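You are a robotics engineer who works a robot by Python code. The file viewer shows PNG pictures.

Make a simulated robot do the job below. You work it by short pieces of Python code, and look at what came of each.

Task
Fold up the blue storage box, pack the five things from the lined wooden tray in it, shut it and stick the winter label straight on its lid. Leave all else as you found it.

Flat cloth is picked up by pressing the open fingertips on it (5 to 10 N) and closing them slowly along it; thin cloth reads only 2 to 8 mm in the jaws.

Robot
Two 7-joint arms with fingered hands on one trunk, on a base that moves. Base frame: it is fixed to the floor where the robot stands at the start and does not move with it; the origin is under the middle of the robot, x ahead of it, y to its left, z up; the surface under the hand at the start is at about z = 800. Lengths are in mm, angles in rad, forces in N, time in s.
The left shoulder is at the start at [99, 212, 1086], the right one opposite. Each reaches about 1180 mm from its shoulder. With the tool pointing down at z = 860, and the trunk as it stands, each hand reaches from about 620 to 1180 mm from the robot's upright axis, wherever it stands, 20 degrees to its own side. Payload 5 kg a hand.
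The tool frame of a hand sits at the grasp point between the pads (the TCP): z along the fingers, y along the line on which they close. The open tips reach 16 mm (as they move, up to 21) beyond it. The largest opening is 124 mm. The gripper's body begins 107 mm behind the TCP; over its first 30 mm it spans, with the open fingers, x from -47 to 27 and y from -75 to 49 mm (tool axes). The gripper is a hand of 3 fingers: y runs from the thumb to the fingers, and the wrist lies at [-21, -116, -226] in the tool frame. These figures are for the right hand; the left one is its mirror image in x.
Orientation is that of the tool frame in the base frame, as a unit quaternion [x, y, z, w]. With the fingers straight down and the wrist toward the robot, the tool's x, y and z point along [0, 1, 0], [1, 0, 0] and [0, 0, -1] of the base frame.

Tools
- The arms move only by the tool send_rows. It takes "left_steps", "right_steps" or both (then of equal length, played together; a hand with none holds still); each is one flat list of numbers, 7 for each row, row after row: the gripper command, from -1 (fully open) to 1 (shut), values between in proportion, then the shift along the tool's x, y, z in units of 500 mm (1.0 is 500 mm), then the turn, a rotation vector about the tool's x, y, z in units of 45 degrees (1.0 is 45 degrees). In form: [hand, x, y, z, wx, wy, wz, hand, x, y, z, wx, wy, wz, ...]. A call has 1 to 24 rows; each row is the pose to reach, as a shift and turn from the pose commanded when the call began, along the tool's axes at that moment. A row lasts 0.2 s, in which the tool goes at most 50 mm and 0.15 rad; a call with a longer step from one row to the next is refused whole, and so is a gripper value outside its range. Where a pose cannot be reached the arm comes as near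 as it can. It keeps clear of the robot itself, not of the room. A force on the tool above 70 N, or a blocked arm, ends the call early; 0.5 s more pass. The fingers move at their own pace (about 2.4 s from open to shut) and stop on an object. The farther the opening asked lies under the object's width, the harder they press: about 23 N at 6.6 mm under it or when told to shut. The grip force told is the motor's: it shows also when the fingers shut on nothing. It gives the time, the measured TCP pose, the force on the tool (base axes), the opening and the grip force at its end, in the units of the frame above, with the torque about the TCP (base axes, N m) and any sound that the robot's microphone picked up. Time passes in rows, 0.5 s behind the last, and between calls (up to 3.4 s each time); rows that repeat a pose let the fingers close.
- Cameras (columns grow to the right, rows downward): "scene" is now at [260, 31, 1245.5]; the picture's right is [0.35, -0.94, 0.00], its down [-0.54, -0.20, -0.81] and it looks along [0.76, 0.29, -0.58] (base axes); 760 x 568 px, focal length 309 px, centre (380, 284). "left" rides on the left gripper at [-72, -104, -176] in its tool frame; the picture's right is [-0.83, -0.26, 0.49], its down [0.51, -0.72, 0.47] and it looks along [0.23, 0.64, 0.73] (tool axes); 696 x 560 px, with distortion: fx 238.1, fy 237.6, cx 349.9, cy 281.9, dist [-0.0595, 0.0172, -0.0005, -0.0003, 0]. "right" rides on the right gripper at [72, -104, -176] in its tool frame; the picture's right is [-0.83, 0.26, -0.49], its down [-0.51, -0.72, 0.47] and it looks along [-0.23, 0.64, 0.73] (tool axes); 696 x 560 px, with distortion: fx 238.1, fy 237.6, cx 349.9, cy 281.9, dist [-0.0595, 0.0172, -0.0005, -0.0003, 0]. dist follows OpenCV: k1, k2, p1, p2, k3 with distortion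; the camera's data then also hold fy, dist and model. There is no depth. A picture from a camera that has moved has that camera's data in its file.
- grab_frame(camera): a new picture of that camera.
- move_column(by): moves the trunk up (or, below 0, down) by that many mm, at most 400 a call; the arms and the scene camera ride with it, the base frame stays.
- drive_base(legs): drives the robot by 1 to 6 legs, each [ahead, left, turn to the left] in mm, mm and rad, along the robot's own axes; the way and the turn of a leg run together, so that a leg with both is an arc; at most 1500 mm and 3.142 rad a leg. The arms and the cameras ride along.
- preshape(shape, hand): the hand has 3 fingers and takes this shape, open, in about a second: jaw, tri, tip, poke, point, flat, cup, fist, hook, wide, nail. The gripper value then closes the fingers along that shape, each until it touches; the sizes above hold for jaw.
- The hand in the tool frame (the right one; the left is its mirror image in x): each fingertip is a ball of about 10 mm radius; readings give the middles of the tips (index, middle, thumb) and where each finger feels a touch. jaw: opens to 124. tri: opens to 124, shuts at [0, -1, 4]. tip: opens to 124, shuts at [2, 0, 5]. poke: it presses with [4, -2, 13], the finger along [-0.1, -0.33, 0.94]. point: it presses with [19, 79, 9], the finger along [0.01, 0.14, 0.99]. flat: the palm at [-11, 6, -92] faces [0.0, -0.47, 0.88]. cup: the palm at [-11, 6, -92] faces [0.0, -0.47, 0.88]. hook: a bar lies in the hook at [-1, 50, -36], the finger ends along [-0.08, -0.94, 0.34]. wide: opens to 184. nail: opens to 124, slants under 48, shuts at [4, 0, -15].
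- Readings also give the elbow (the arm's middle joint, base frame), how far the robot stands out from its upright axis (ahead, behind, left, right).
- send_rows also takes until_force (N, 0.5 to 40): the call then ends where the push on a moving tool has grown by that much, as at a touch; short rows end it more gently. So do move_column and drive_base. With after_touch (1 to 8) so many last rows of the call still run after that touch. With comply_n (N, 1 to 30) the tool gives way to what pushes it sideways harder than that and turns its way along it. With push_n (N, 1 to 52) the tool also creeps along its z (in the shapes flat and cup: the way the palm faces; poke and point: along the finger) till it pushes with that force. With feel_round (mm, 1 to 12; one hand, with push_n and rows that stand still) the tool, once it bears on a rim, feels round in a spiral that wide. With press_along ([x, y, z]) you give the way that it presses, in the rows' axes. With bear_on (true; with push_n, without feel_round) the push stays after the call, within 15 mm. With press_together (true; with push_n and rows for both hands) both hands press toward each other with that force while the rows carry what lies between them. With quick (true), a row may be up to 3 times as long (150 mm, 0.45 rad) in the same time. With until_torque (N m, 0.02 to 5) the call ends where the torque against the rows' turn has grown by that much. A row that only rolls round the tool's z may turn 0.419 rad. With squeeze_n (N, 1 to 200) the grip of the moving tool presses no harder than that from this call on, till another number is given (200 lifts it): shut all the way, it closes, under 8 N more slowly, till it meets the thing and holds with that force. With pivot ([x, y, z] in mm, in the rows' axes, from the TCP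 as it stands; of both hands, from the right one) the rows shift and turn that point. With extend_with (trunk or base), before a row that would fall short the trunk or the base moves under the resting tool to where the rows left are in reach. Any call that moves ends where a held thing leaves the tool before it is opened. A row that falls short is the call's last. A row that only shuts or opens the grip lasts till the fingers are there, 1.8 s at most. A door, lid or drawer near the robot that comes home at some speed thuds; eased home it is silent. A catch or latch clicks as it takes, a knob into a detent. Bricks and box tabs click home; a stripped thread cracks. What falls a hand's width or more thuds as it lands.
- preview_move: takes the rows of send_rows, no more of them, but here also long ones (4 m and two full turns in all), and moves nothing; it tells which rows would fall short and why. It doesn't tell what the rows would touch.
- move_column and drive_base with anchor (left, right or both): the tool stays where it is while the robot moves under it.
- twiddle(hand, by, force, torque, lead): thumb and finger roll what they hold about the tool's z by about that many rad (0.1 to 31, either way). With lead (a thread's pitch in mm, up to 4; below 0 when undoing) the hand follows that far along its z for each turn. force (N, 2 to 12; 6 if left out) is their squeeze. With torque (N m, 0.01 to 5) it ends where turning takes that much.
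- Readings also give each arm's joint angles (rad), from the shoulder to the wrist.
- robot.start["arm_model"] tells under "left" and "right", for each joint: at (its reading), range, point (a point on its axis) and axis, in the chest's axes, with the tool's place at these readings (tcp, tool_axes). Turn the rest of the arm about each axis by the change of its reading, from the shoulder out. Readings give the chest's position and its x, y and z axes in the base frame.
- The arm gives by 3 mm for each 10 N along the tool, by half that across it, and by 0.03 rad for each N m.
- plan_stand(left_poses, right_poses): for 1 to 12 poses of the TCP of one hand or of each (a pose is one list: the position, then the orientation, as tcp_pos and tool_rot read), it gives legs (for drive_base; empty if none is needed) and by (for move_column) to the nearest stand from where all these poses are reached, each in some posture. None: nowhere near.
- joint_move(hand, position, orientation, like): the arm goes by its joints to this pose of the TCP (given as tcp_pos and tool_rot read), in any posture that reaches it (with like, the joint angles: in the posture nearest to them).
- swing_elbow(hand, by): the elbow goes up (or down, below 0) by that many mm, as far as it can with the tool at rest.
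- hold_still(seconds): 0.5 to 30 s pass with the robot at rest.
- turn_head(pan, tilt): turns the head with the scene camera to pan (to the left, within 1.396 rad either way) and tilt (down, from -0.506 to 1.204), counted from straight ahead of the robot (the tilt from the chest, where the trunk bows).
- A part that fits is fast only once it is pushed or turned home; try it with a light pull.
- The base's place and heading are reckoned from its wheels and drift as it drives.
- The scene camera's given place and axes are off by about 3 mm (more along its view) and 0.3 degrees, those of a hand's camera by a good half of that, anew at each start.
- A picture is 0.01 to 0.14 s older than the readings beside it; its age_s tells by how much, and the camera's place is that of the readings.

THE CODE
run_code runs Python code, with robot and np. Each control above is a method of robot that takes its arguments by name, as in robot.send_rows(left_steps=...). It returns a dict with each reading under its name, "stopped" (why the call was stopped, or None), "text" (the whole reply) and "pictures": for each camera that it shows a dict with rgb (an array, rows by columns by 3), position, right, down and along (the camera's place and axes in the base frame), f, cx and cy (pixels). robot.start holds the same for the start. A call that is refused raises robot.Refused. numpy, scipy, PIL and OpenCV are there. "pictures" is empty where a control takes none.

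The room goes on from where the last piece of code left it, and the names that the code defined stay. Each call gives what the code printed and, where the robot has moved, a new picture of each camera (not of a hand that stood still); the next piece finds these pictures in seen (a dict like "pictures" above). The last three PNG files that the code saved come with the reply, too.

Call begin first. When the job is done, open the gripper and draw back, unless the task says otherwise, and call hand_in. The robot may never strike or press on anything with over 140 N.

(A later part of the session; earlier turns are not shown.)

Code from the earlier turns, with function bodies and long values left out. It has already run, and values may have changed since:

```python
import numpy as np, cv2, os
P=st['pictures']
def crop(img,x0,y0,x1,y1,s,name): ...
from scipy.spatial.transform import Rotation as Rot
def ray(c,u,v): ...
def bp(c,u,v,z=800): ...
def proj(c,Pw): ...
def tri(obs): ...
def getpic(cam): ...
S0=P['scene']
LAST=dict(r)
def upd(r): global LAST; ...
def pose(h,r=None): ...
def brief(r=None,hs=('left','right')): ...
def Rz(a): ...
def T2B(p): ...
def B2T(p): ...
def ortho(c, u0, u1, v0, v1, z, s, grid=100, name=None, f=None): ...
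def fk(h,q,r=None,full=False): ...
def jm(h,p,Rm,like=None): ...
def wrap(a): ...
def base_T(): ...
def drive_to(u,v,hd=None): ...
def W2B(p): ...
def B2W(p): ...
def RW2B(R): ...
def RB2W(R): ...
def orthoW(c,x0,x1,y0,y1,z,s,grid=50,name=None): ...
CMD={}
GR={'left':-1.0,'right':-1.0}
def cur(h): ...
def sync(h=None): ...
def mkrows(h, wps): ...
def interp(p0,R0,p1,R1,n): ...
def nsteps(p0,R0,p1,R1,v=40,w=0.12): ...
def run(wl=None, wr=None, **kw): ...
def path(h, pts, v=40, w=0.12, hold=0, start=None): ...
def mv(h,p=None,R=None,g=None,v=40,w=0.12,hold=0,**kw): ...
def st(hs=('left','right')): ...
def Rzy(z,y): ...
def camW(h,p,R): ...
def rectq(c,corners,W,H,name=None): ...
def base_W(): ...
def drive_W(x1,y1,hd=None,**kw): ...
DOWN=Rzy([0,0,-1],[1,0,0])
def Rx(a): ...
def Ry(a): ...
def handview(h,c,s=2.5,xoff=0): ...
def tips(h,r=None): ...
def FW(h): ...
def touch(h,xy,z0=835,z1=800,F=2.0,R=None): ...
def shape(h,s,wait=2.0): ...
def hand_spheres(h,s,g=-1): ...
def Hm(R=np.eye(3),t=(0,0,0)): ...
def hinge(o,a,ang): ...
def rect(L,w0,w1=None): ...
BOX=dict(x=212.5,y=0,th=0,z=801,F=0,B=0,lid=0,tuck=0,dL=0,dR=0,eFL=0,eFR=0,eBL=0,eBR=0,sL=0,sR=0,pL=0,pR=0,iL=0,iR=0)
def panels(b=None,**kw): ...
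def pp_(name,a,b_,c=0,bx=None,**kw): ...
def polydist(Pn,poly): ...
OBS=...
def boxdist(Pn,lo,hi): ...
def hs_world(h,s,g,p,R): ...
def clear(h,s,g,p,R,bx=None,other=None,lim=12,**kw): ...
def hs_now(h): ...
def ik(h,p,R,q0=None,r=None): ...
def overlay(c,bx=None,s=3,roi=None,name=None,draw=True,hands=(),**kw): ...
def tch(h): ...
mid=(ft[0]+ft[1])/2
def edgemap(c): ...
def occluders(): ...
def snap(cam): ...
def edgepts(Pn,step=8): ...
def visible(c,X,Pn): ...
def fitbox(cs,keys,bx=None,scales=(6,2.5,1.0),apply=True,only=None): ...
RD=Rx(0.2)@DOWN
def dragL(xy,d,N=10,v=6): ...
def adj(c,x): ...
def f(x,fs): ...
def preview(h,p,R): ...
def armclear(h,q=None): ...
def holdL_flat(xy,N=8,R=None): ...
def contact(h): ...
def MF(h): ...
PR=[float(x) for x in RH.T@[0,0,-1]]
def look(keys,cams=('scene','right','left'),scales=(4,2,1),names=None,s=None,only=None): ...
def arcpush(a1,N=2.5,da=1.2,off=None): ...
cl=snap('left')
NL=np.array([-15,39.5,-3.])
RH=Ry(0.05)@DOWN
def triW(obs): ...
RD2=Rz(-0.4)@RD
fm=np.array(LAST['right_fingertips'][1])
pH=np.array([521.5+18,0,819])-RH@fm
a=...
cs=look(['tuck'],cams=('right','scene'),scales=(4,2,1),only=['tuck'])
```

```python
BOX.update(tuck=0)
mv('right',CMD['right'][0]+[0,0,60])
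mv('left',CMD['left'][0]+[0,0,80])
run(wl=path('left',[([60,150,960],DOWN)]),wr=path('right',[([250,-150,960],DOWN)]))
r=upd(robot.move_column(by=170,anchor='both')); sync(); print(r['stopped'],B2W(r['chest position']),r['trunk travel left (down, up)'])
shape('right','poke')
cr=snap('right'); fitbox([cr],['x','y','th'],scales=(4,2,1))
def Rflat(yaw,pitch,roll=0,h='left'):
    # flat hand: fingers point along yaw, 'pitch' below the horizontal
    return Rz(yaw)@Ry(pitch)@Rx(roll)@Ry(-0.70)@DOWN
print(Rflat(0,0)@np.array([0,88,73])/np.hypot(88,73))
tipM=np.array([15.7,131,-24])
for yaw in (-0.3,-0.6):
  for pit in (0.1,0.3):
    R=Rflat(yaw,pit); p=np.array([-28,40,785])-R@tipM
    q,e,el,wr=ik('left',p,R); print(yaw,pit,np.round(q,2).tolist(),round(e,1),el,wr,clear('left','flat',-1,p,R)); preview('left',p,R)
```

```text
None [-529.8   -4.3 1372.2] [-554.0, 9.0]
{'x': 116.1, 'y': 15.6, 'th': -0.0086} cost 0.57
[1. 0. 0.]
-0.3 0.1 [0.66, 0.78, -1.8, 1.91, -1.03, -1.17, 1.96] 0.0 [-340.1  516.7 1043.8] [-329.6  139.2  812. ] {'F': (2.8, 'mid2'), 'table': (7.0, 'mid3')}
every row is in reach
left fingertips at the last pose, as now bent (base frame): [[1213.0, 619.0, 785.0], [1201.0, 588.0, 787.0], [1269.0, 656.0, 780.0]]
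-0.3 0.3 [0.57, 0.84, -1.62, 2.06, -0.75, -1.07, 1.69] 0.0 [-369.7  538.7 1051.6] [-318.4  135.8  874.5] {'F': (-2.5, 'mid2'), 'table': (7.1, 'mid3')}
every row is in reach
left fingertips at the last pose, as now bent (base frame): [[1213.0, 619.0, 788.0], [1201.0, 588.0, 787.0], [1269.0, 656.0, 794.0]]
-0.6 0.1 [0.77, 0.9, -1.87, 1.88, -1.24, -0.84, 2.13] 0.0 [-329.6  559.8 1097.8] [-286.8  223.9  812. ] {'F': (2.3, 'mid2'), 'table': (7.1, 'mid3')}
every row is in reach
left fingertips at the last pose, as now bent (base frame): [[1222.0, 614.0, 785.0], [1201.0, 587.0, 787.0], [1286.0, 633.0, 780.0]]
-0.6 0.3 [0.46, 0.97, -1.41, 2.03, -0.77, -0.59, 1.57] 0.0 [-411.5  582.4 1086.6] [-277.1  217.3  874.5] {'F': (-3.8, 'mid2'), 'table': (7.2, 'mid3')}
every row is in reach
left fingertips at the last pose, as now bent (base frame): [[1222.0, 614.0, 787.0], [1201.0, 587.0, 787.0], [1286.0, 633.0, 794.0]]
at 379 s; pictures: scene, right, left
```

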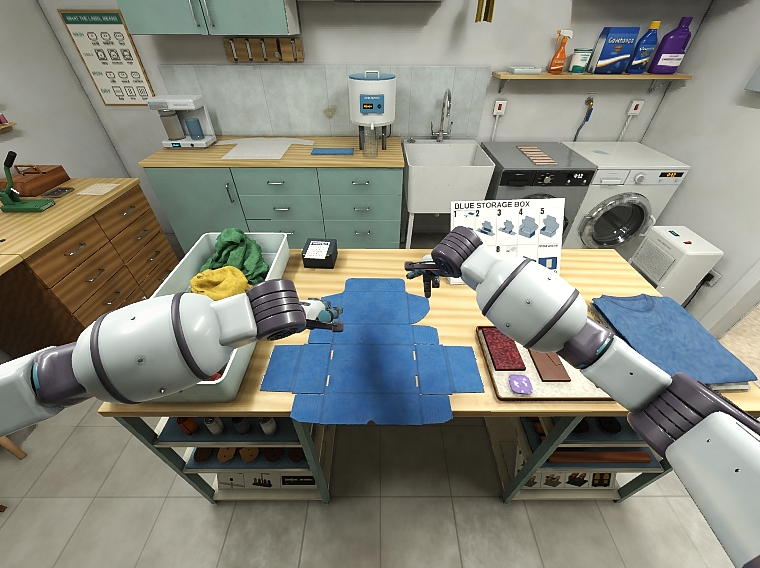

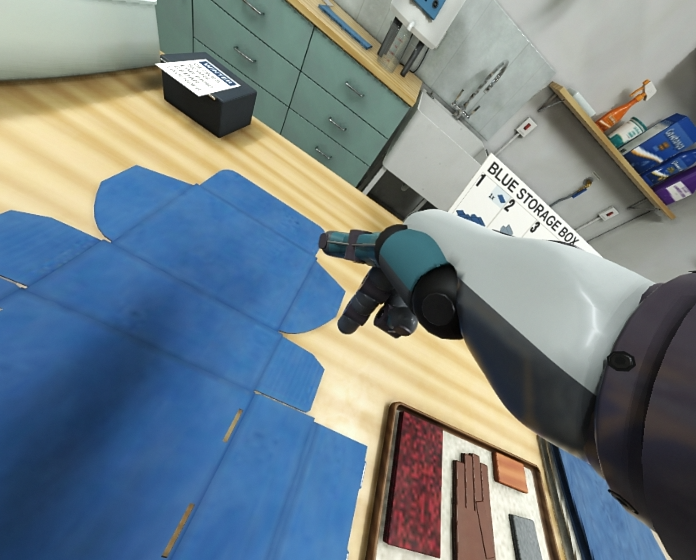

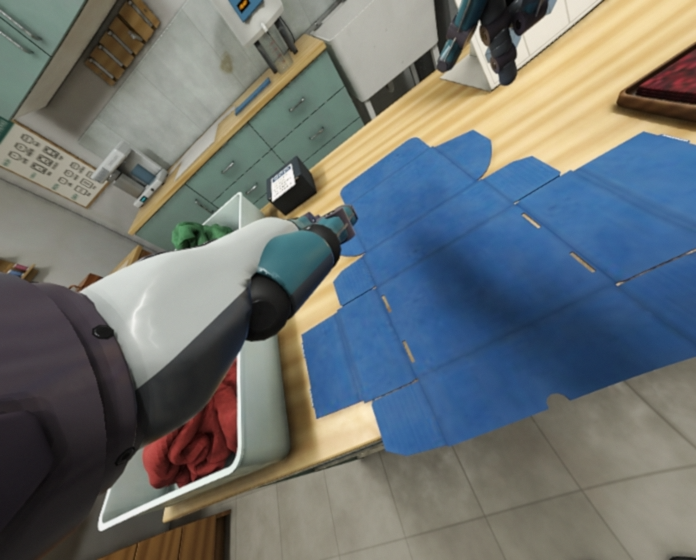

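```python
r=upd(robot.hold_still(seconds=2)); print(r['right_fingertips'])
RP=Rx(0.12)@Rzy([0,0,-1],[0.3,1,0])
fi=np.array([4.4,0.4,4.2])
tgt=np.array([232,-30,811.])
for a in (0,25,50): 
    b=dict(BOX); ang=np.radians(a); b.update(x=BOX['x']+83-83*np.cos(ang),z=801+83*np.sin(ang),pitch=a,B=a)
    print(a,clear('right','poke',-1,tgt-RP@fi,RP,bx=b,lim=30))
q,e,el,wr=ik('right',tgt-RP@fi,RP); print(e,el,wr,armclear('right',q))
def press(h,tgt,R,off,N=10,up=50,bear=True):
    p=np.array(tgt,float)-R@off
    mv(h,p+[0,0,up],R); mv(h,p+[0,0,14],R,v=20,hold=1)
    mv(h,p-[0,0,8],R,v=2,until_force=2.5)
    mv(h,hold=6,push_n=N,press_along=[float(x) for x in R.T@[0,0,-1]],bear_on=bear); print(h,FW(h),contact(h),armclear(h))
RF=Rflat(-0.45,0.15)
pU=np.array([-29,42,781])-RF@tipM
mv('left',[-90,120,950],Rflat(-0.3,0.5))
mv('left',pU+[-50,0,60],RF); mv('left',pU+[-50,0,0],RF); st(['left']); print(tips('left'))
press('right',tgt,RP,fi,N=12)
```

```text
[[2.9, 9.0, 5.6], [-13.1, -3.3, -57.6], [51.4, 44.0, -36.4]]
0 {'base': (23.5, 'idx3'), 'B': (-1.2, 'idx3'), 'table': (1.5, 'idx3')}
25 {'base': (23.5, 'idx3'), 'B': (-1.2, 'idx3'), 'table': (1.5, 'idx3')}
50 {'base': (23.5, 'idx3'), 'B': (-1.2, 'idx3'), 'table': (1.5, 'idx3')}
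0.019817214414619616 [-186.8 -342.4 1039.3] [ 223.3 -175.3 1024.9] {}
left: p=[-167.8   69.1  694.3] err=7.9/0.014 z=[0.47, -0.22, -0.86] y=[0.78, -0.36, 0.52] F=[ 0.3 -0.1 -1.4] w=0.0 gf=0.1 flat elb=[-433.9  554.8 1050.6]
[[ -96.3   18.2  782.2]
 [ -71.    40.2  783.2]
 [-162.9   11.5  779.9]]
STOP: stopped in row 9 (right hand): the force on the tool changed by as much as was asked; the commanded pose now lies on the row's line, as far along as the tool got
right [1.3 2.1 9.3] [[232.9, -16.8, 803.8]] {}
at 395 s; pictures: scene, right, left
```

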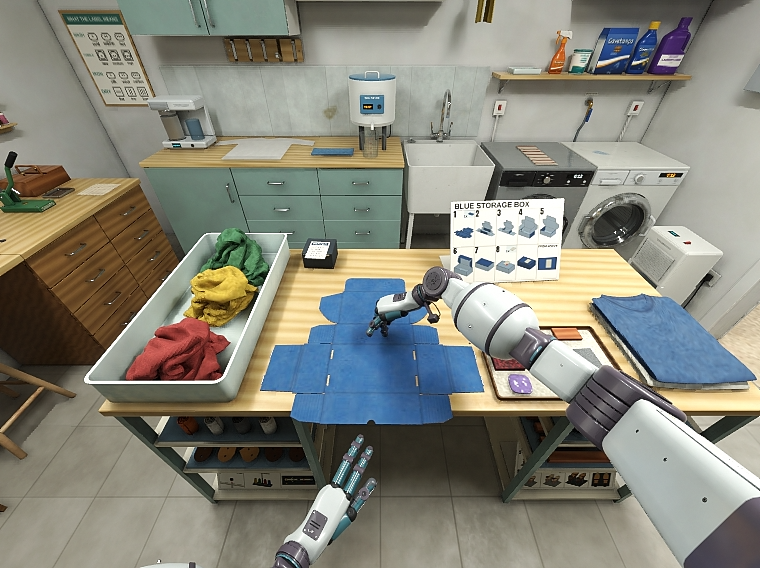

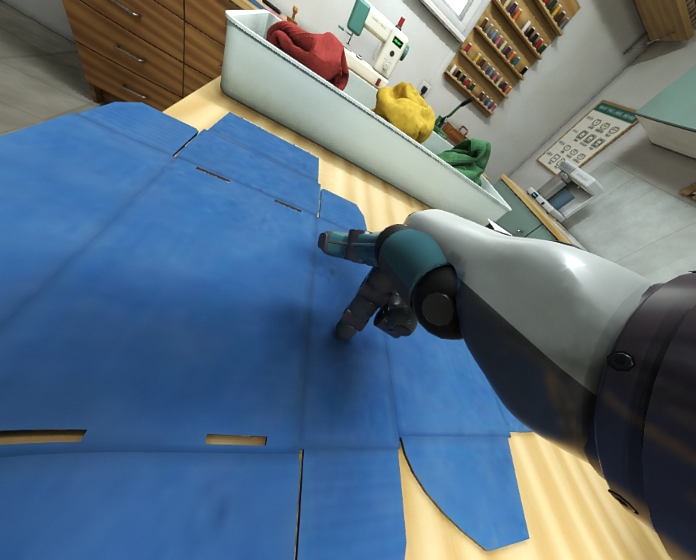

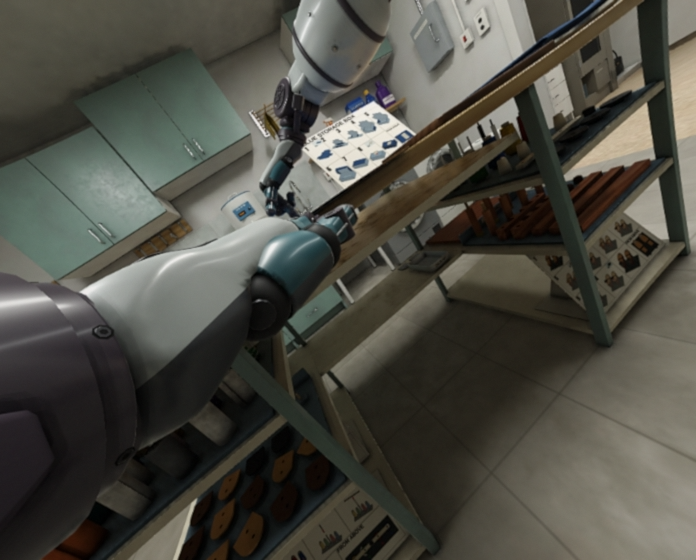

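```python
upd(robot.hold_still(seconds=0.5)); st(['left'])
mv('left',pU+[-15,0,0],RF,v=15,hold=2); print(tips('left')[1]); st(['left'])
mv('left',pU,RF,v=5,hold=2); print(tips('left')[1],contact('left'))
HB=np.array([199.,0,801])
def tiltpath(a0,a1,rad=228,da=2.5,y=42):
    wp=[]
    for a in np.radians(np.linspace(a0,a1,int(np.ceil(abs(a1-a0)/da))+1)[1:]):
        c=HB+np.array([-rad*np.cos(a)-11*np.sin(a),y,rad*np.sin(a)-11*np.cos(a)]); wp.append((c-RF@tipM,RF,-1))
    return wp+[wp[-1]]*2
run(wl=tiltpath(-2,8,da=1.5)); print(tips('left')[1],MF('left'),contact('left'),FW('right'))
run(wl=tiltpath(8,15,da=1.5)); print(tips('left')[1],MF('left'),contact('left'),FW('right'))
def tilted(a,**kw):
    b=dict(B0); ang=np.radians(a); b.update(x=B0['x']+83-83*np.cos(ang),z=801+83*np.sin(ang),pitch=a,B=a); b.update(kw); return b
B0=dict(BOX)
overlay(snap('right'),bx=tilted(12,F=8),s=1.6,name='a.png'); overlay(snap('scene'),bx=tilted(12,F=8),s=3,name='b.png');
```

```text
left: p=[-168.3   70.7  694.5] err=7.2/0.014 z=[0.47, -0.22, -0.85] y=[0.77, -0.36, 0.52] F=[-0.6 -0.6  1. ] w=0.0 gf=0.0 flat elb=[-436.5  556.2 1050.5]
['right_touch: [[7.5, 6.9, 15.8], -, -]']
[-37.5  39.4 782.5]
left: p=[-134.1   68.4  693.4] err=6.7/0.014 z=[0.47, -0.22, -0.85] y=[0.77, -0.36, 0.52] F=[-0.8  0.6 -0.4] w=0.0 gf=0.1 flat elb=[-422.2  548.5 1047.1]
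['right_touch: [[8.3, 4.8, 14.3], -, -]']
[-20.1  39.5 784.8] [[-41.1, 51.6, 802.3]]
[-20.3  40.4 821.6] [ 0.  -0.1 -0.9] [[-38.9, 50.3, 836.9]] [-0.7  3.2 12. ]
[-15.6  39.7 849.3] [-0.  -0.1 -1.3] [[-30.6, 49.2, 865.0]] [-0.3  3.1 12. ]
at 403 s; pictures: scene, left, a.png, b.png
```

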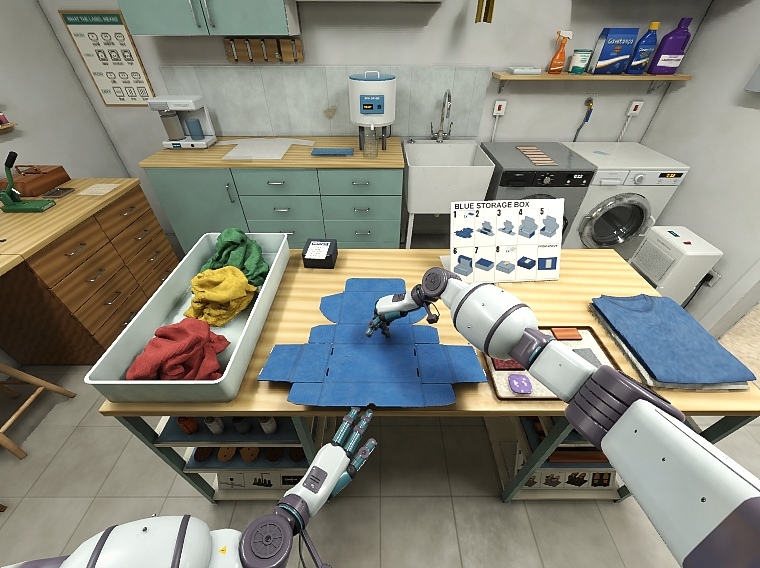

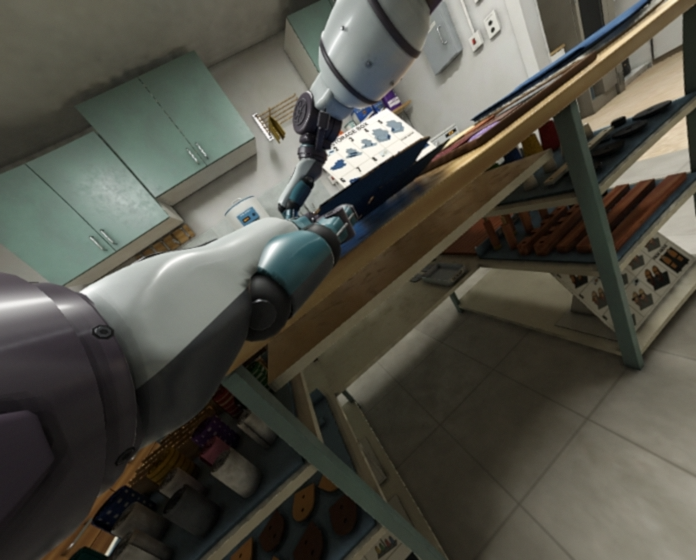

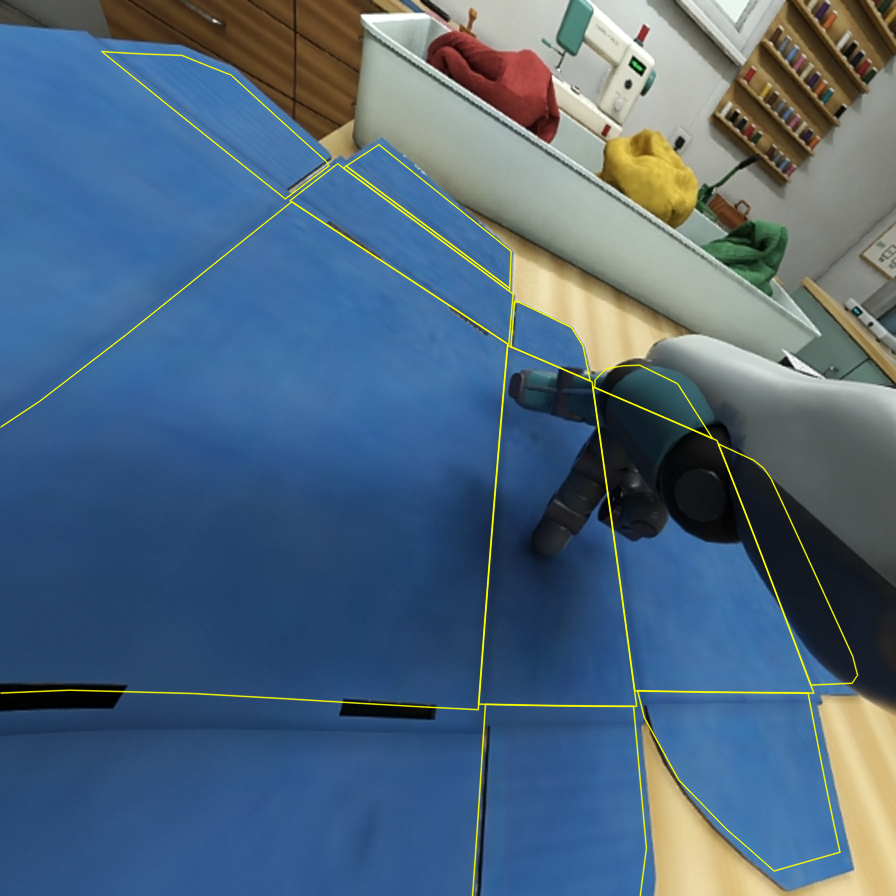

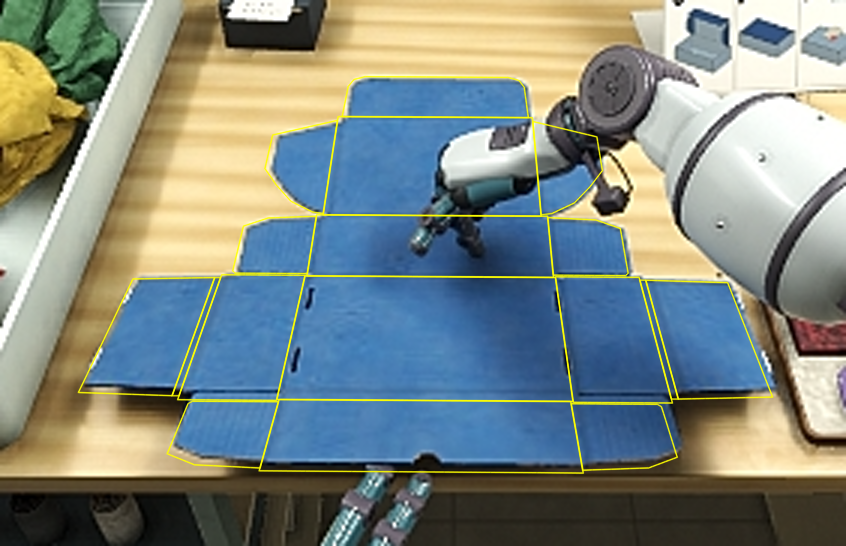

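```python
for a0,a1 in ((15,25),(25,35),(35,47)):
    run(wl=tiltpath(a0,a1,rad=232)); print(a1,tips('left')[1],MF('left'),contact('left'),FW('right'))
overlay(snap('scene'),bx=tilted(42,F=10),s=3,name='a.png');
for a0,a1 in ((47,42),(42,37),(37,32),(32,27),(27,20),(20,12),(12,5)):
    run(wl=tiltpath(a0,a1,rad=232)); print(a1,tips('left')[1],MF('left'),contact('left'),FW('right'))
    if not tch('left'): break
overlay(snap('scene'),bx=tilted(a1+2,F=3),s=3,name='b.png');overlay(snap('right'),bx=tilted(a1+2,F=3),s=1.5,name='c.png');
```

```text
25 [ -8.6  40.9 890. ] [-0.3  0.2 -2.1] [[-4.6, 46.9, 899.6]] [-0.1  2.8 12.6]
35 [ 10.1  40.4 926. ] [-0.2  0.  -1.6] [[21.7, 42.0, 929.2]] [-0.5  1.7 11.4]
47 [ 41.5  42.  964.3] [-0.7 -0.3 -1.5] [[52.6, 43.4, 967.9]] [ 0.6  2.7 11.5]
42 [ 28.5  39.2 949.8] [-0.8  0.4 -0.9] [[40.6, 40.8, 953.7]] [ 0.2  1.6 12.5]
37 [ 16.3  40.8 933.6] [-0.4  0.1 -0.8] [[28.3, 41.7, 938.9]] [ 0.2  2.4 12.2]
32 [  5.5  41.5 916.1] [-0.8 -0.2 -0.5] [[17.7, 43.0, 920.5]] [ 1.7  3.4 10.8]
27 [ -4.7  41.4 898.5] [-0.3 -0.1 -0.4] [[-1.1, 45.5, 908.2]] [-0.2  3.5 10.6]
20 [-13.   41.3 871.3] [-0.2  0.3 -0.5] [[-9.8, 46.0, 880.6]] [ 0.4  3.4 11.1]
12 [-20.8  38.7 834.1] [0.2 0.4 0. ] None [-0.1  3.6 11.5]
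at 417 s; pictures: scene, left, a.png, b.png, c.png
```

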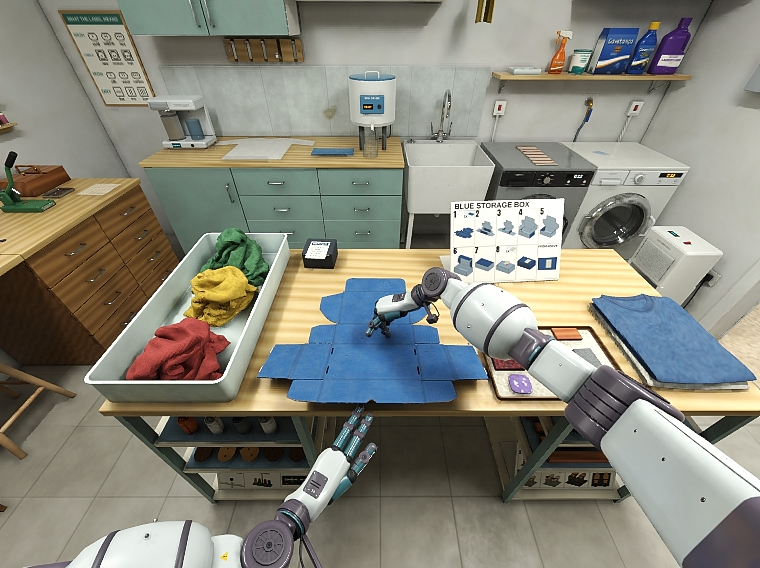

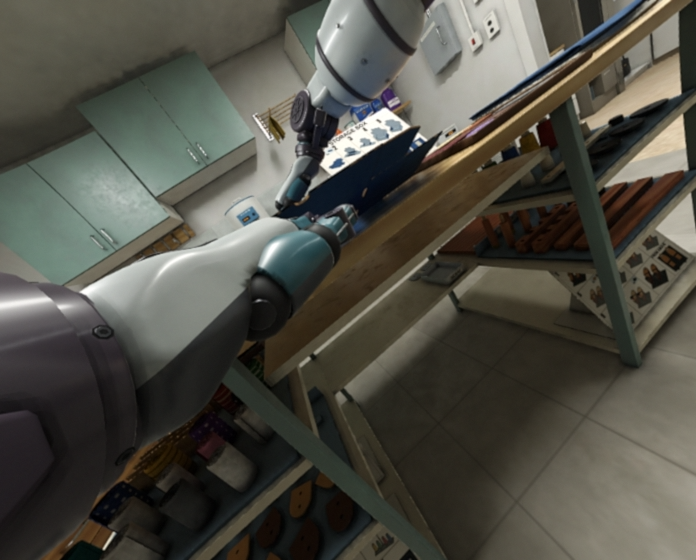

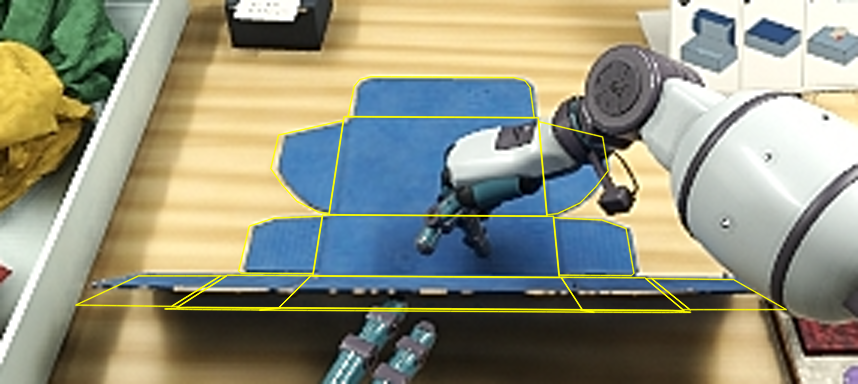

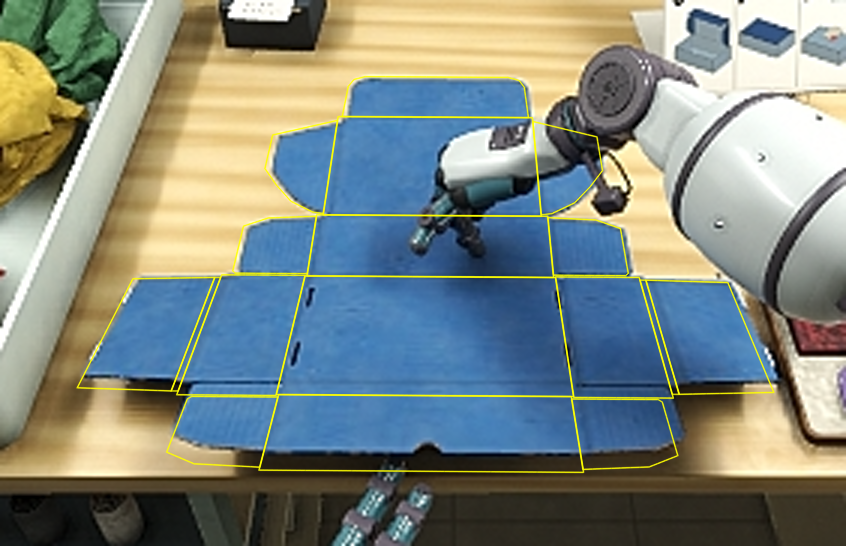

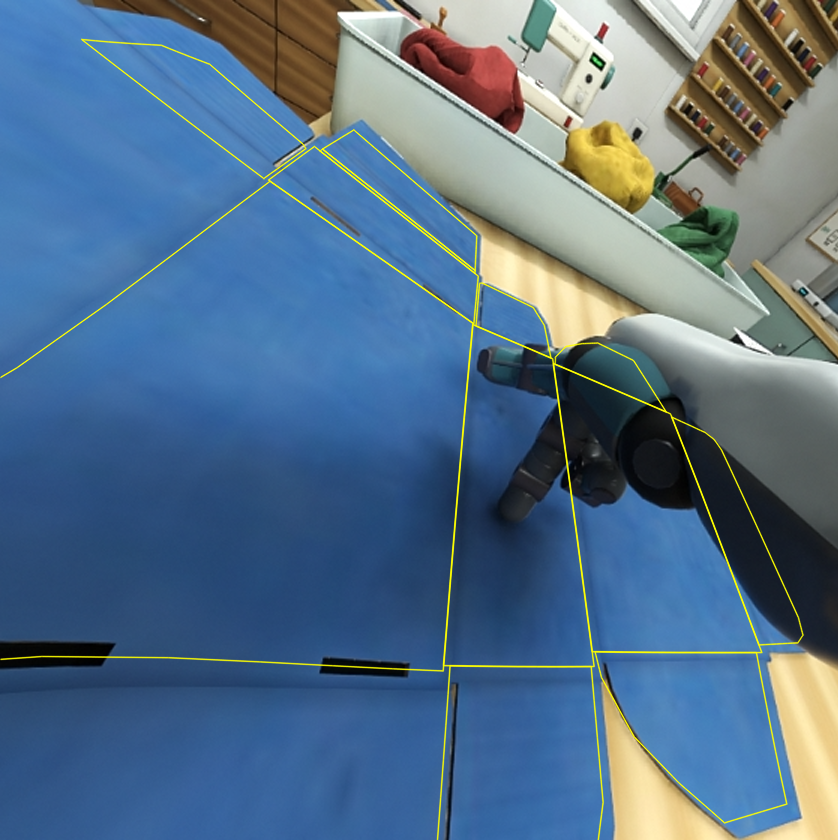

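```python
mv('left',CMD['left'][0]+[-70,0,0],v=20); sync('left')
mv('right',CMD['right'][0]+[0,0,30],v=10); sync('right')
mv('right',[250,-260,1020],Rz(0.5)@DOWN)
mv('left',[-130,80,960],Rflat(-0.3,0.5),hold=1); sync('left')
RD=Rx(0.2)@DOWN
pD=np.array([150,20,850])-RD@mid
mv('left',pD+[0,0,50],RD,hold=2); sync('left'); mv('left',pD,RD,hold=2); sync('left')
mv('left',pD-[0,0,45],RD,v=3,until_force=4)
mv('left',hold=6,push_n=12,press_along=[float(x) for x in RD.T@[0,0,-1]],bear_on=True); print(FW('left'),contact('left'))
shape('right','hook',3)
BOX.update(B=17)
cs=look(['x','y','th','B','lid'],cams=('scene','right'))
```

```text
[ 1.4 -0.6 12.3] [[146.9, 1.9, 802.7], [159.0, 34.4, 802.4]]
{'x': 116.5, 'y': 10.4, 'th': -0.0083, 'B': 17.4, 'lid': -3.5} cost 0.35
at 438 s; pictures: scene, right, left, a.png, b.png
```

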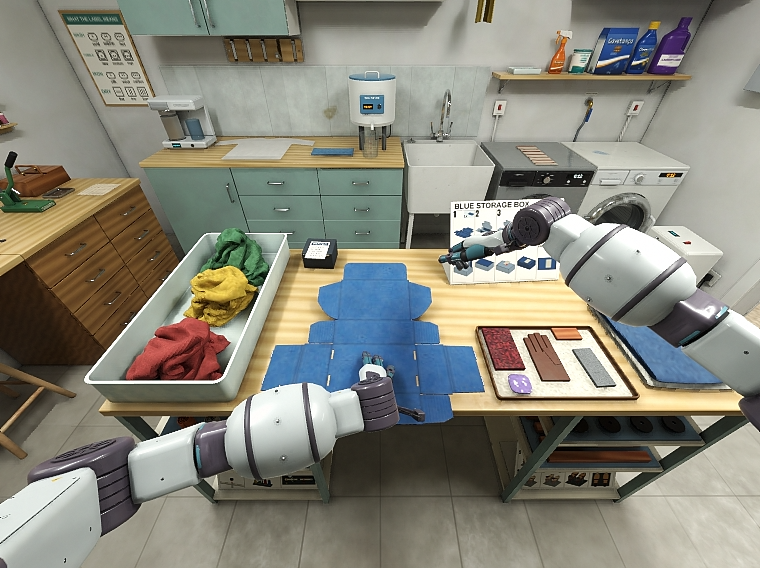

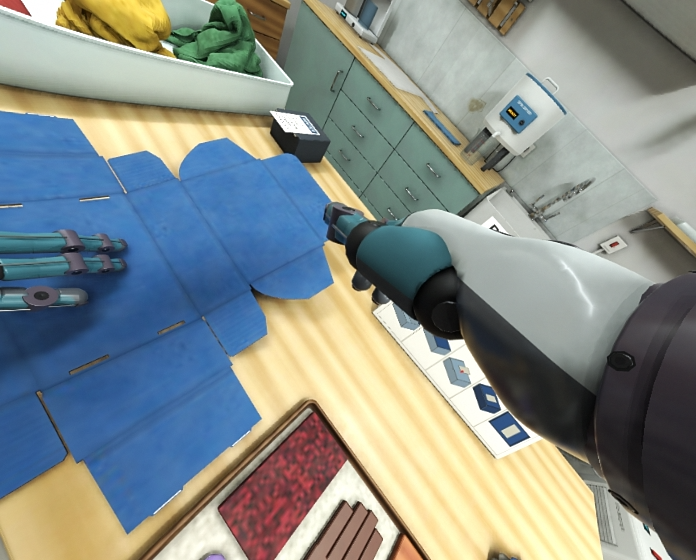

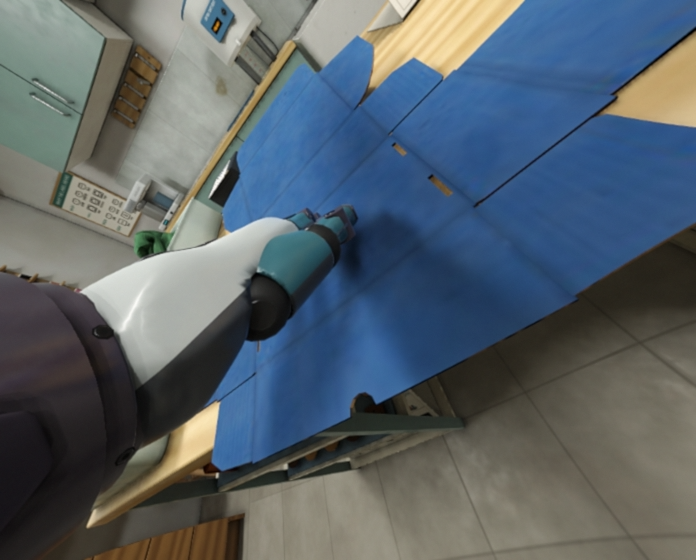

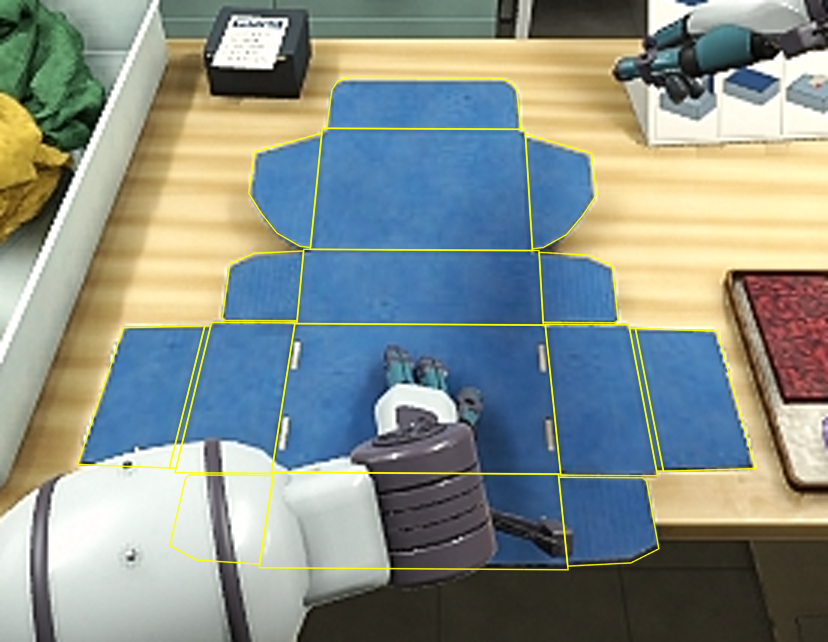

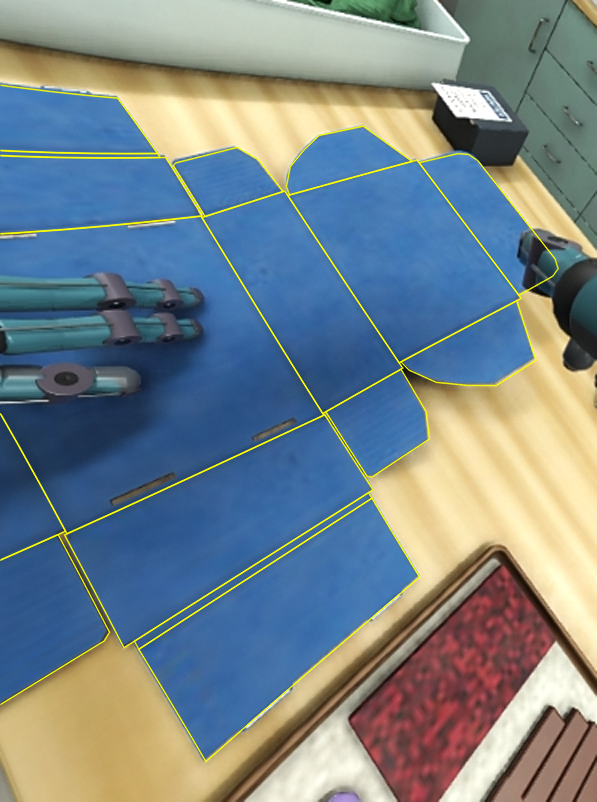

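```python
print(pp_('tuck',78,0),LAST['right_fingertips'])
HB=np.array([199.5,0,801])
oth=hs_now('left')
def hookpose(B,lid,tuck,pitch,depth=16,gap=0,y=-45):
    T=panels(B=B,lid=lid,tuck=tuck)['tuck'][0]
    c=(T@np.array([78-depth,y,-(10.5+gap),1]))[:3]; R=Ry(pitch)@DOWN
    return c-R@np.array([-15,46,-11.5]),R
for pit in (0.1,0,-0.15):
  for gap in (3,8):
    p,R=hookpose(17.4,-3.5,0,pit,gap=gap); q,e,el,wr=ik('right',p,R); q2,e2,_,_=ik('right',p+[30,0,0],R)
    print(pit,gap,p,round(e,1),round(e2,1),clear('right','hook',-1,p,R,lim=15))
for B,l,t,pit in ((30,15,5,0),(50,18,5,-0.1),(70,18,5,-0.2),(90,18,5,-0.3),(105,18,5,-0.3),(117,18,5,-0.3)):
    p,R=hookpose(B,l,t,pit); q,e,el,wr=ik('right',p,R)
    print(B,p,round(e,1),el,wr,clear('right','hook',-1,p,R,other=oth,lim=15,B=B,lid=l,tuck=t),clear('left','flat',-1,*cur('left'),lim=30,B=B,lid=l,tuck=t))
```

```text
[512.6   7.1 884. ] [[11.6, 42.8, -18.6], [-15.0, 47.1, -12.3], [62.2, 59.1, -50.6]]
0.1 3 [453.  -22.8 860. ] 6.8 27.4 {'tuck': (-6.9, 'idx3')}
0.1 8 [454.3 -22.8 855.1] 8.7 29.3 {'tuck': (-1.9, 'idx3')}
0 3 [454.  -22.8 855.3] 0.0 16.2 {'tuck': (-6.8, 'idx3')}
0 8 [455.2 -22.8 850.5] 0.0 18.3 {'tuck': (-4.1, 'idx2')}
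-0.15 3 [456.2 -22.8 848.6] 0.0 1.7 {'tuck': (-9.1, 'idx2')}
-0.15 8 [457.4 -22.8 843.7] 0.0 4.0 {'tuck': (-7.8, 'idx2')}
30 [388.3 -22.3 986.8] 0.0 [ -83.1 -305.7 1177.9] [ 272.5  -43.7 1212.3] {'tuck': (-9.4, 'idx3')} {'base': (-2.5, 'idx3'), 'table': (0.2, 'idx3')}
50 [ 297.4  -21.5 1055.7] 0.0 [-115.3 -369.8 1150.7] [ 159.6  -42.9 1268.6] {'tuck': (-7.9, 'idx3')} {'base': (-2.5, 'idx3'), 'table': (0.2, 'idx3')}
70 [ 198.   -20.7 1083.9] 0.0 [-153.3 -404.1 1114.6] [  39.6  -42.1 1281.9] {'tuck': (-6.1, 'idx3')} {'base': (-2.5, 'idx3'), 'table': (0.2, 'idx3')}
90 [  94.   -19.8 1075.7] 0.0 [-207.  -419.2 1061.6] [ -83.4  -41.2 1256.9] {'tuck': (-4.0, 'idx3')} {'base': (-2.5, 'idx3'), 'table': (0.2, 'idx3')}
105 [  18.7  -19.2 1048.7] 0.0 [-249.9 -423.6 1026.9] [-158.6  -40.6 1229.9] {'tuck': (-1.6, 'idx3')} {'base': (-2.5, 'idx3'), 'B': (28.0, 'mid3'), 'table': (0.2, 'idx3')}
117 [ -34.8  -18.7 1013.7] 0.0 [-298.2 -426.9  996.6] [-212.2  -40.1 1194.9] {'tuck': (0.4, 'idx3')} {'base': (-2.5, 'idx3'), 'B': (22.8, 'mid3'), 'table': (0.2, 'idx3')}
at 438 s; pictures: none, as the robot has not moved
```

```python
def hookpose(B,lid,tuck,pitch,depth=20,gap=0,y=-15):
    T=panels(B=B,lid=lid,tuck=tuck)['tuck'][0]
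    c=(T@np.array([78-depth,y,-(10.5+gap),1]))[:3]; R=Rx(-0.1)@Ry(pitch)@DOWN
    return c-R@np.array([11.6,42.8,-18.6]),R
p,R=hookpose(17.4,-3.5,0,-0.15,gap=12)
print(clear('right','hook',-1,p,R),clear('right','hook',-1,p+[34,0,4],R),clear('right','hook',-1,p+[34,0,30],R))
mv('right',p+[20,0,90],R,hold=1); sync('right')
mv('right',p+[34,0,60],R); mv('right',p+[34,0,4],R,v=12,hold=1); st(['right']); print(tips('right'))
mv('right',p,R,v=8,hold=1); print(tips('right'),contact('right'))
def hookseq(L,v=14):
    wp=path('right',[hookpose(*x) for x in L],v=v,w=0.05,hold=2); run(wr=wp); print(L[-1],MF('right'),contact('right'),FW('left'),contact('left'))
hookseq([(17.4,-3.5,0,-0.12),(22,2,1,-0.08),(27,8,2,-0.05),(33,13,4,0),(40,17,5,0)])
hookseq([(46,17,5,0),(52,17,5,-0.05),(58,17,5,-0.1)])
BOX.update(B=58,lid=17,tuck=5)
cs=look(['x','y','th','B','lid','tuck'],cams=('scene','left'),scales=(6,3,1.5))
```

```text
{'tuck': (-7.6, 'th3')} {'tuck': (9.1, 'th2')} {'tuck': (8.3, 'idx3')}
right: p=[497.2 -22.5 894.2] err=56.7/0.007 z=[0.15, -0.1, -0.98] y=[0.99, 0.01, 0.15] F=[1.  0.3 1.8] w=40.0 gf=0.0 hook elb=[ -64.1 -119.9 1225.7]
['left_touch: [[-18.5, 119.0, -23.6], [13.7, 131.3, -16.9], -]', 'right hand out of reach, approached as far as the arm can: row 1 (row 1: the arm is stretched; short by 11.0 mm and 0.0 rad)']
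[[536.7  -8.5 917.8]
 [541.8 -35.6 915. ]
 [548.2  45.3 946.5]]
[[500.4 -10.4 910.5]
 [505.6 -37.4 907.8]
 [511.7  43.5 939.1]] None
(40, 17, 5, 0) [-0.1  0.2 -0.3] None [-0.   0.9 12.9] [[144.9, 3.9, 803.0], [158.7, 37.4, 802.8]]
(58, 17, 5, -0.1) [ 0.3  0.2 -0.3] None [ 0.1 -0.1 11.5] [[146.6, 4.6, 802.2], [157.5, 37.1, 803.3]]
{'x': 120.9, 'y': 13.4, 'th': -0.0169, 'B': 73.3, 'lid': 22.8, 'tuck': 12.0} cost 0.51
at 452 s; pictures: scene, right, left, a.png, b.png
```

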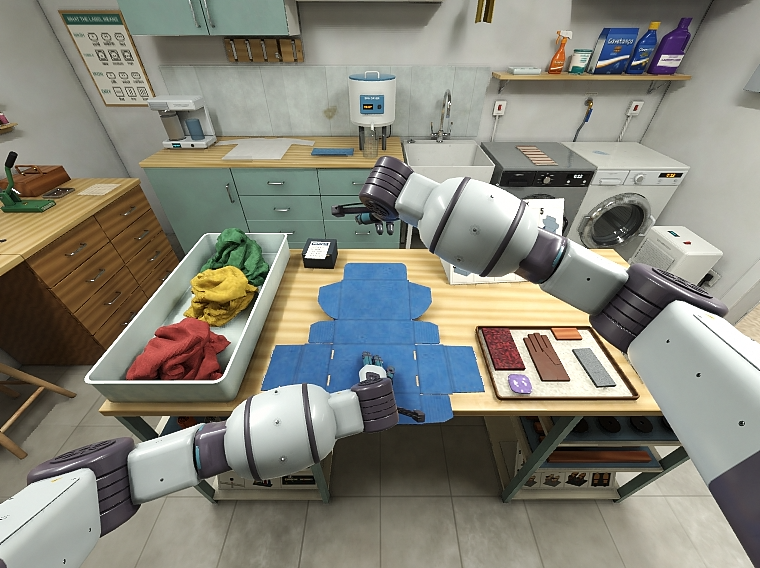

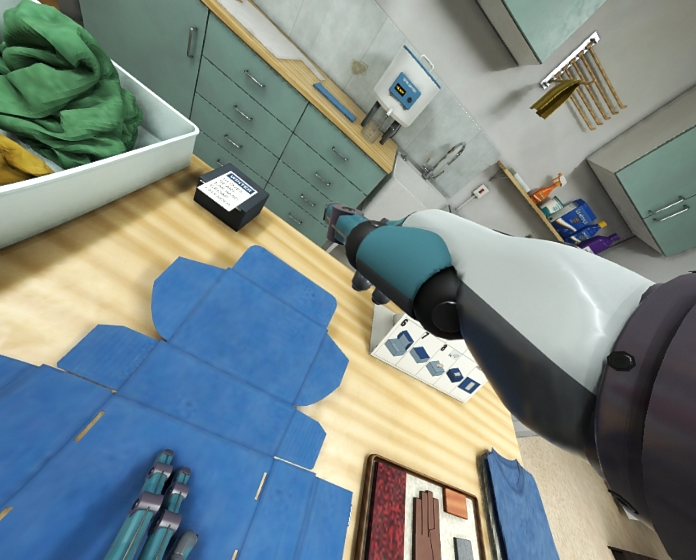

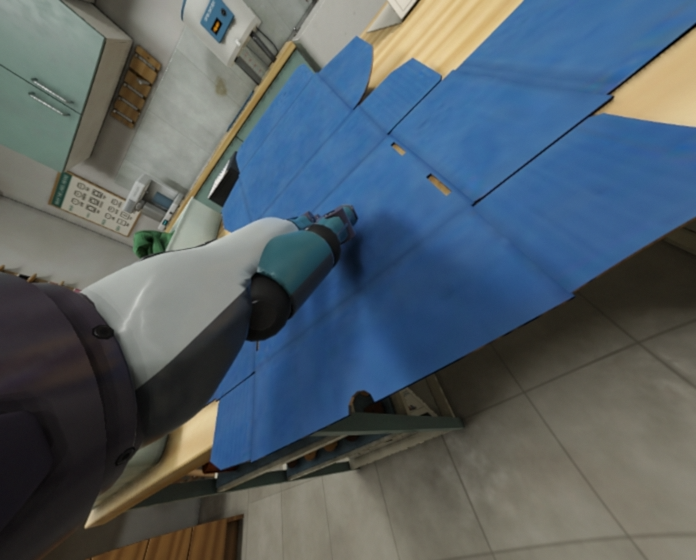

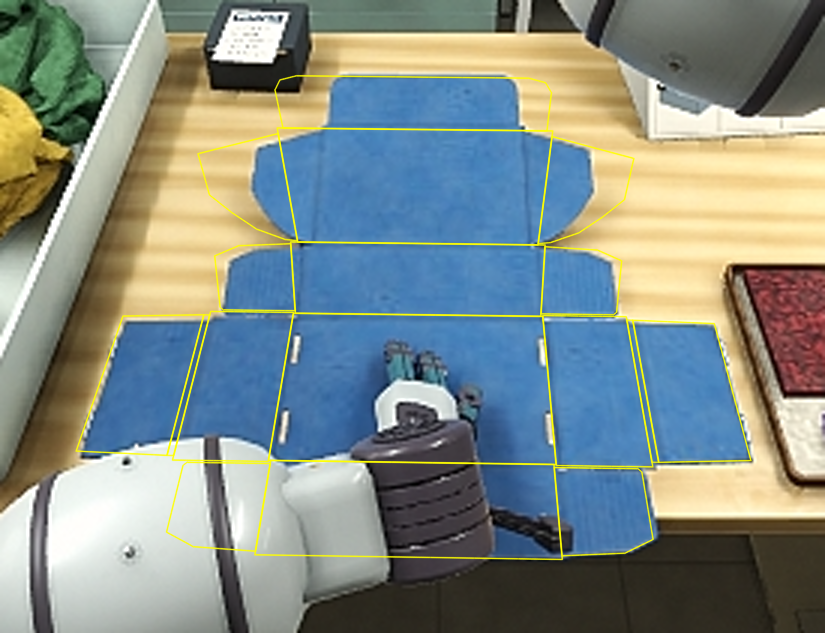

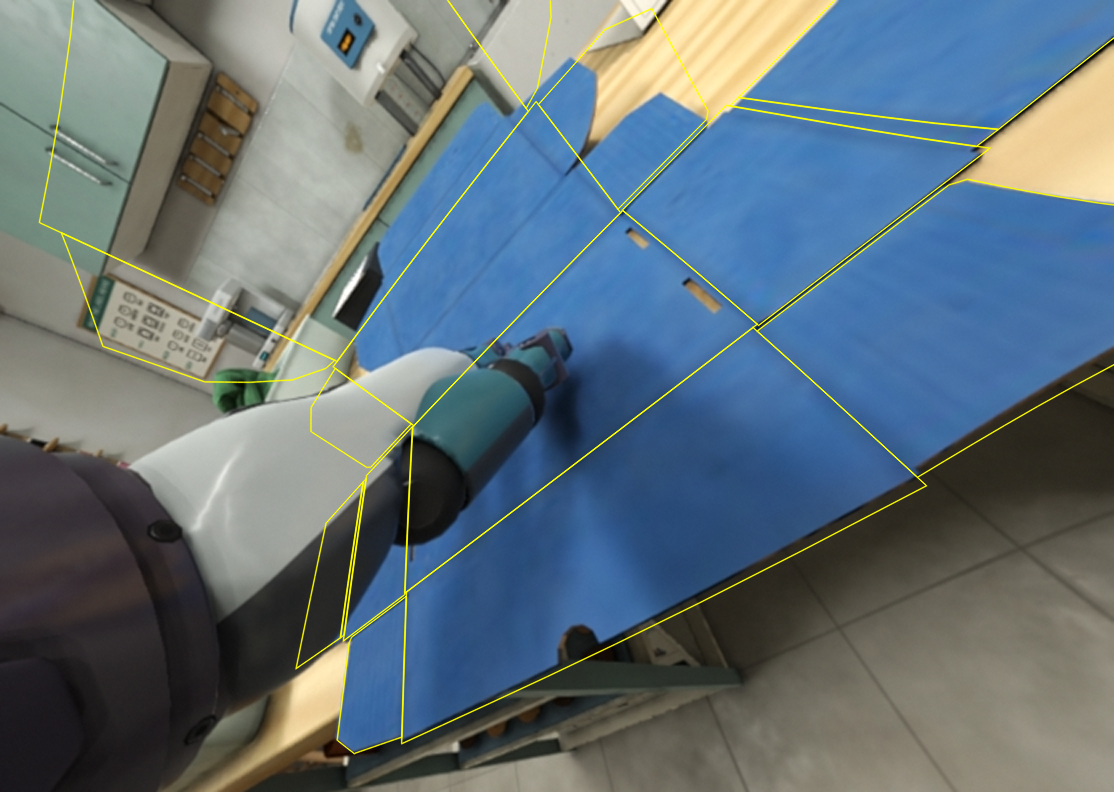

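```python
class Short(Exception): pass
VERB=False
def run(wl=None,wr=None,**kw):
    W={k:v for k,v in (('left',wl),('right',wr)) if v}
    n=max(len(v) for v in W.values())
    for k in W: W[k]=list(W[k])+[W[k][-1]]*(n-len(W[k]))
    i=0
    while i<n:
        j=min(n,i+24)
        a={k+'_steps':mkrows(k,W[k][i:j]) for k in W}
        r=upd(robot.send_rows(**a,**kw))
        for k in W: GR[k]=W[k][j-1][2]
        ex=[l for l in r['text'].split('\n') if ':' not in l[:30] or 'sound' in l.lower() or 'heard' in l.lower()]
        ex=[l for l in ex if l.strip() and 'changed by as much as was asked' not in l]
        if ex: print('NOTE',ex)
        if 'out of reach' in r['text'] or 'short by' in r['text']:
            for k in W: sync(k)
            raise Short([l for l in r['text'].split('\n') if 'short' in l or 'reach' in l])
        if r['stopped'] or 'push_n' in kw or 'comply_n' in kw:
            for k in W: sync(k)
            if r['stopped']:
                if 'changed by as much as was asked' not in r['stopped']: raise Short(r['stopped'])
                return r
        else:
            for k in W: CMD[k]=(np.array(W[k][j-1][0],float),W[k][j-1][1])
        i=j
    return r
def go(h,p,R=None,g=None,v=40,w=0.12):
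    # free-air move with correction of my bookkeeping
    R=CMD[h][1] if R is None else R
    mv(h,p,R,g,v=v,w=w,hold=2); sync(h)
    if np.linalg.norm(CMD[h][0]-p)>2 or Rot.from_matrix(CMD[h][1].T@R).magnitude()>0.012: mv(h,p,R,hold=1)
BOX.update(x=116.5,y=10.4,th=-0.0083,B=17.4,lid=-3.5,tuck=0)
sync('right')
r=upd(robot.move_column(by=-120,anchor='both')); sync(); print(r['stopped'],B2W(r['chest position'])); st(); print(contact('left'))
def hookpose(B,lid,tuck,pitch,depth=20,gap=0,y=-15):
    T=panels(B=B,lid=lid,tuck=tuck)['tuck'][0]
    c=(T@np.array([78-depth,y,-(10.5+gap),1]))[:3]; R=Ry(pitch)@DOWN
    return c-R@np.array([11.6,42.8,-18.6]),R
p,R=hookpose(17.4,-3.5,0,-0.05,gap=6,depth=16)
print(clear('right','hook',-1,p,R),clear('right','hook',-1,p+[32,0,2],R),clear('right','hook',-1,p+[32,0,30],R))
preview('right',p+[32,0,2],R)
```

```text
None [-468.5   -6.7 1249. ]
left: p=[ 26.5  25.6 779.1] err=0.0/0.000 z=[0.05, 0.19, -0.98] y=[1.0, -0.0, 0.05] F=[-1.3  0.  10.5] w=119.1 gf=0.1 flat elb=[-193.1  421.5  895.9]
right: p=[ 268.5  -20.8 1114.7] err=0.0/0.000 z=[0.11, -0.1, -0.99] y=[0.99, 0.01, 0.11] F=[-0.3  0.2 -0.6] w=40.0 gf=0.0 hook elb=[ -19.3 -390.2 1137. ]
['left_touch: [[-18.1, 117.8, -23.0], [12.9, 131.2, -16.1], -]']
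[[143.2, 3.0, 803.6], [156.7, 34.7, 803.5]]
{'tuck': (-0.5, 'idx2')} {} {'tuck': (11.5, 'idx3')}
every row is in reach
right fingertips at the last pose, as now bent (base frame): [[658.0, 452.0, 865.0], [644.0, 476.0, 858.0], [660.0, 400.0, 898.0]]
at 454 s; pictures: scene, left
```

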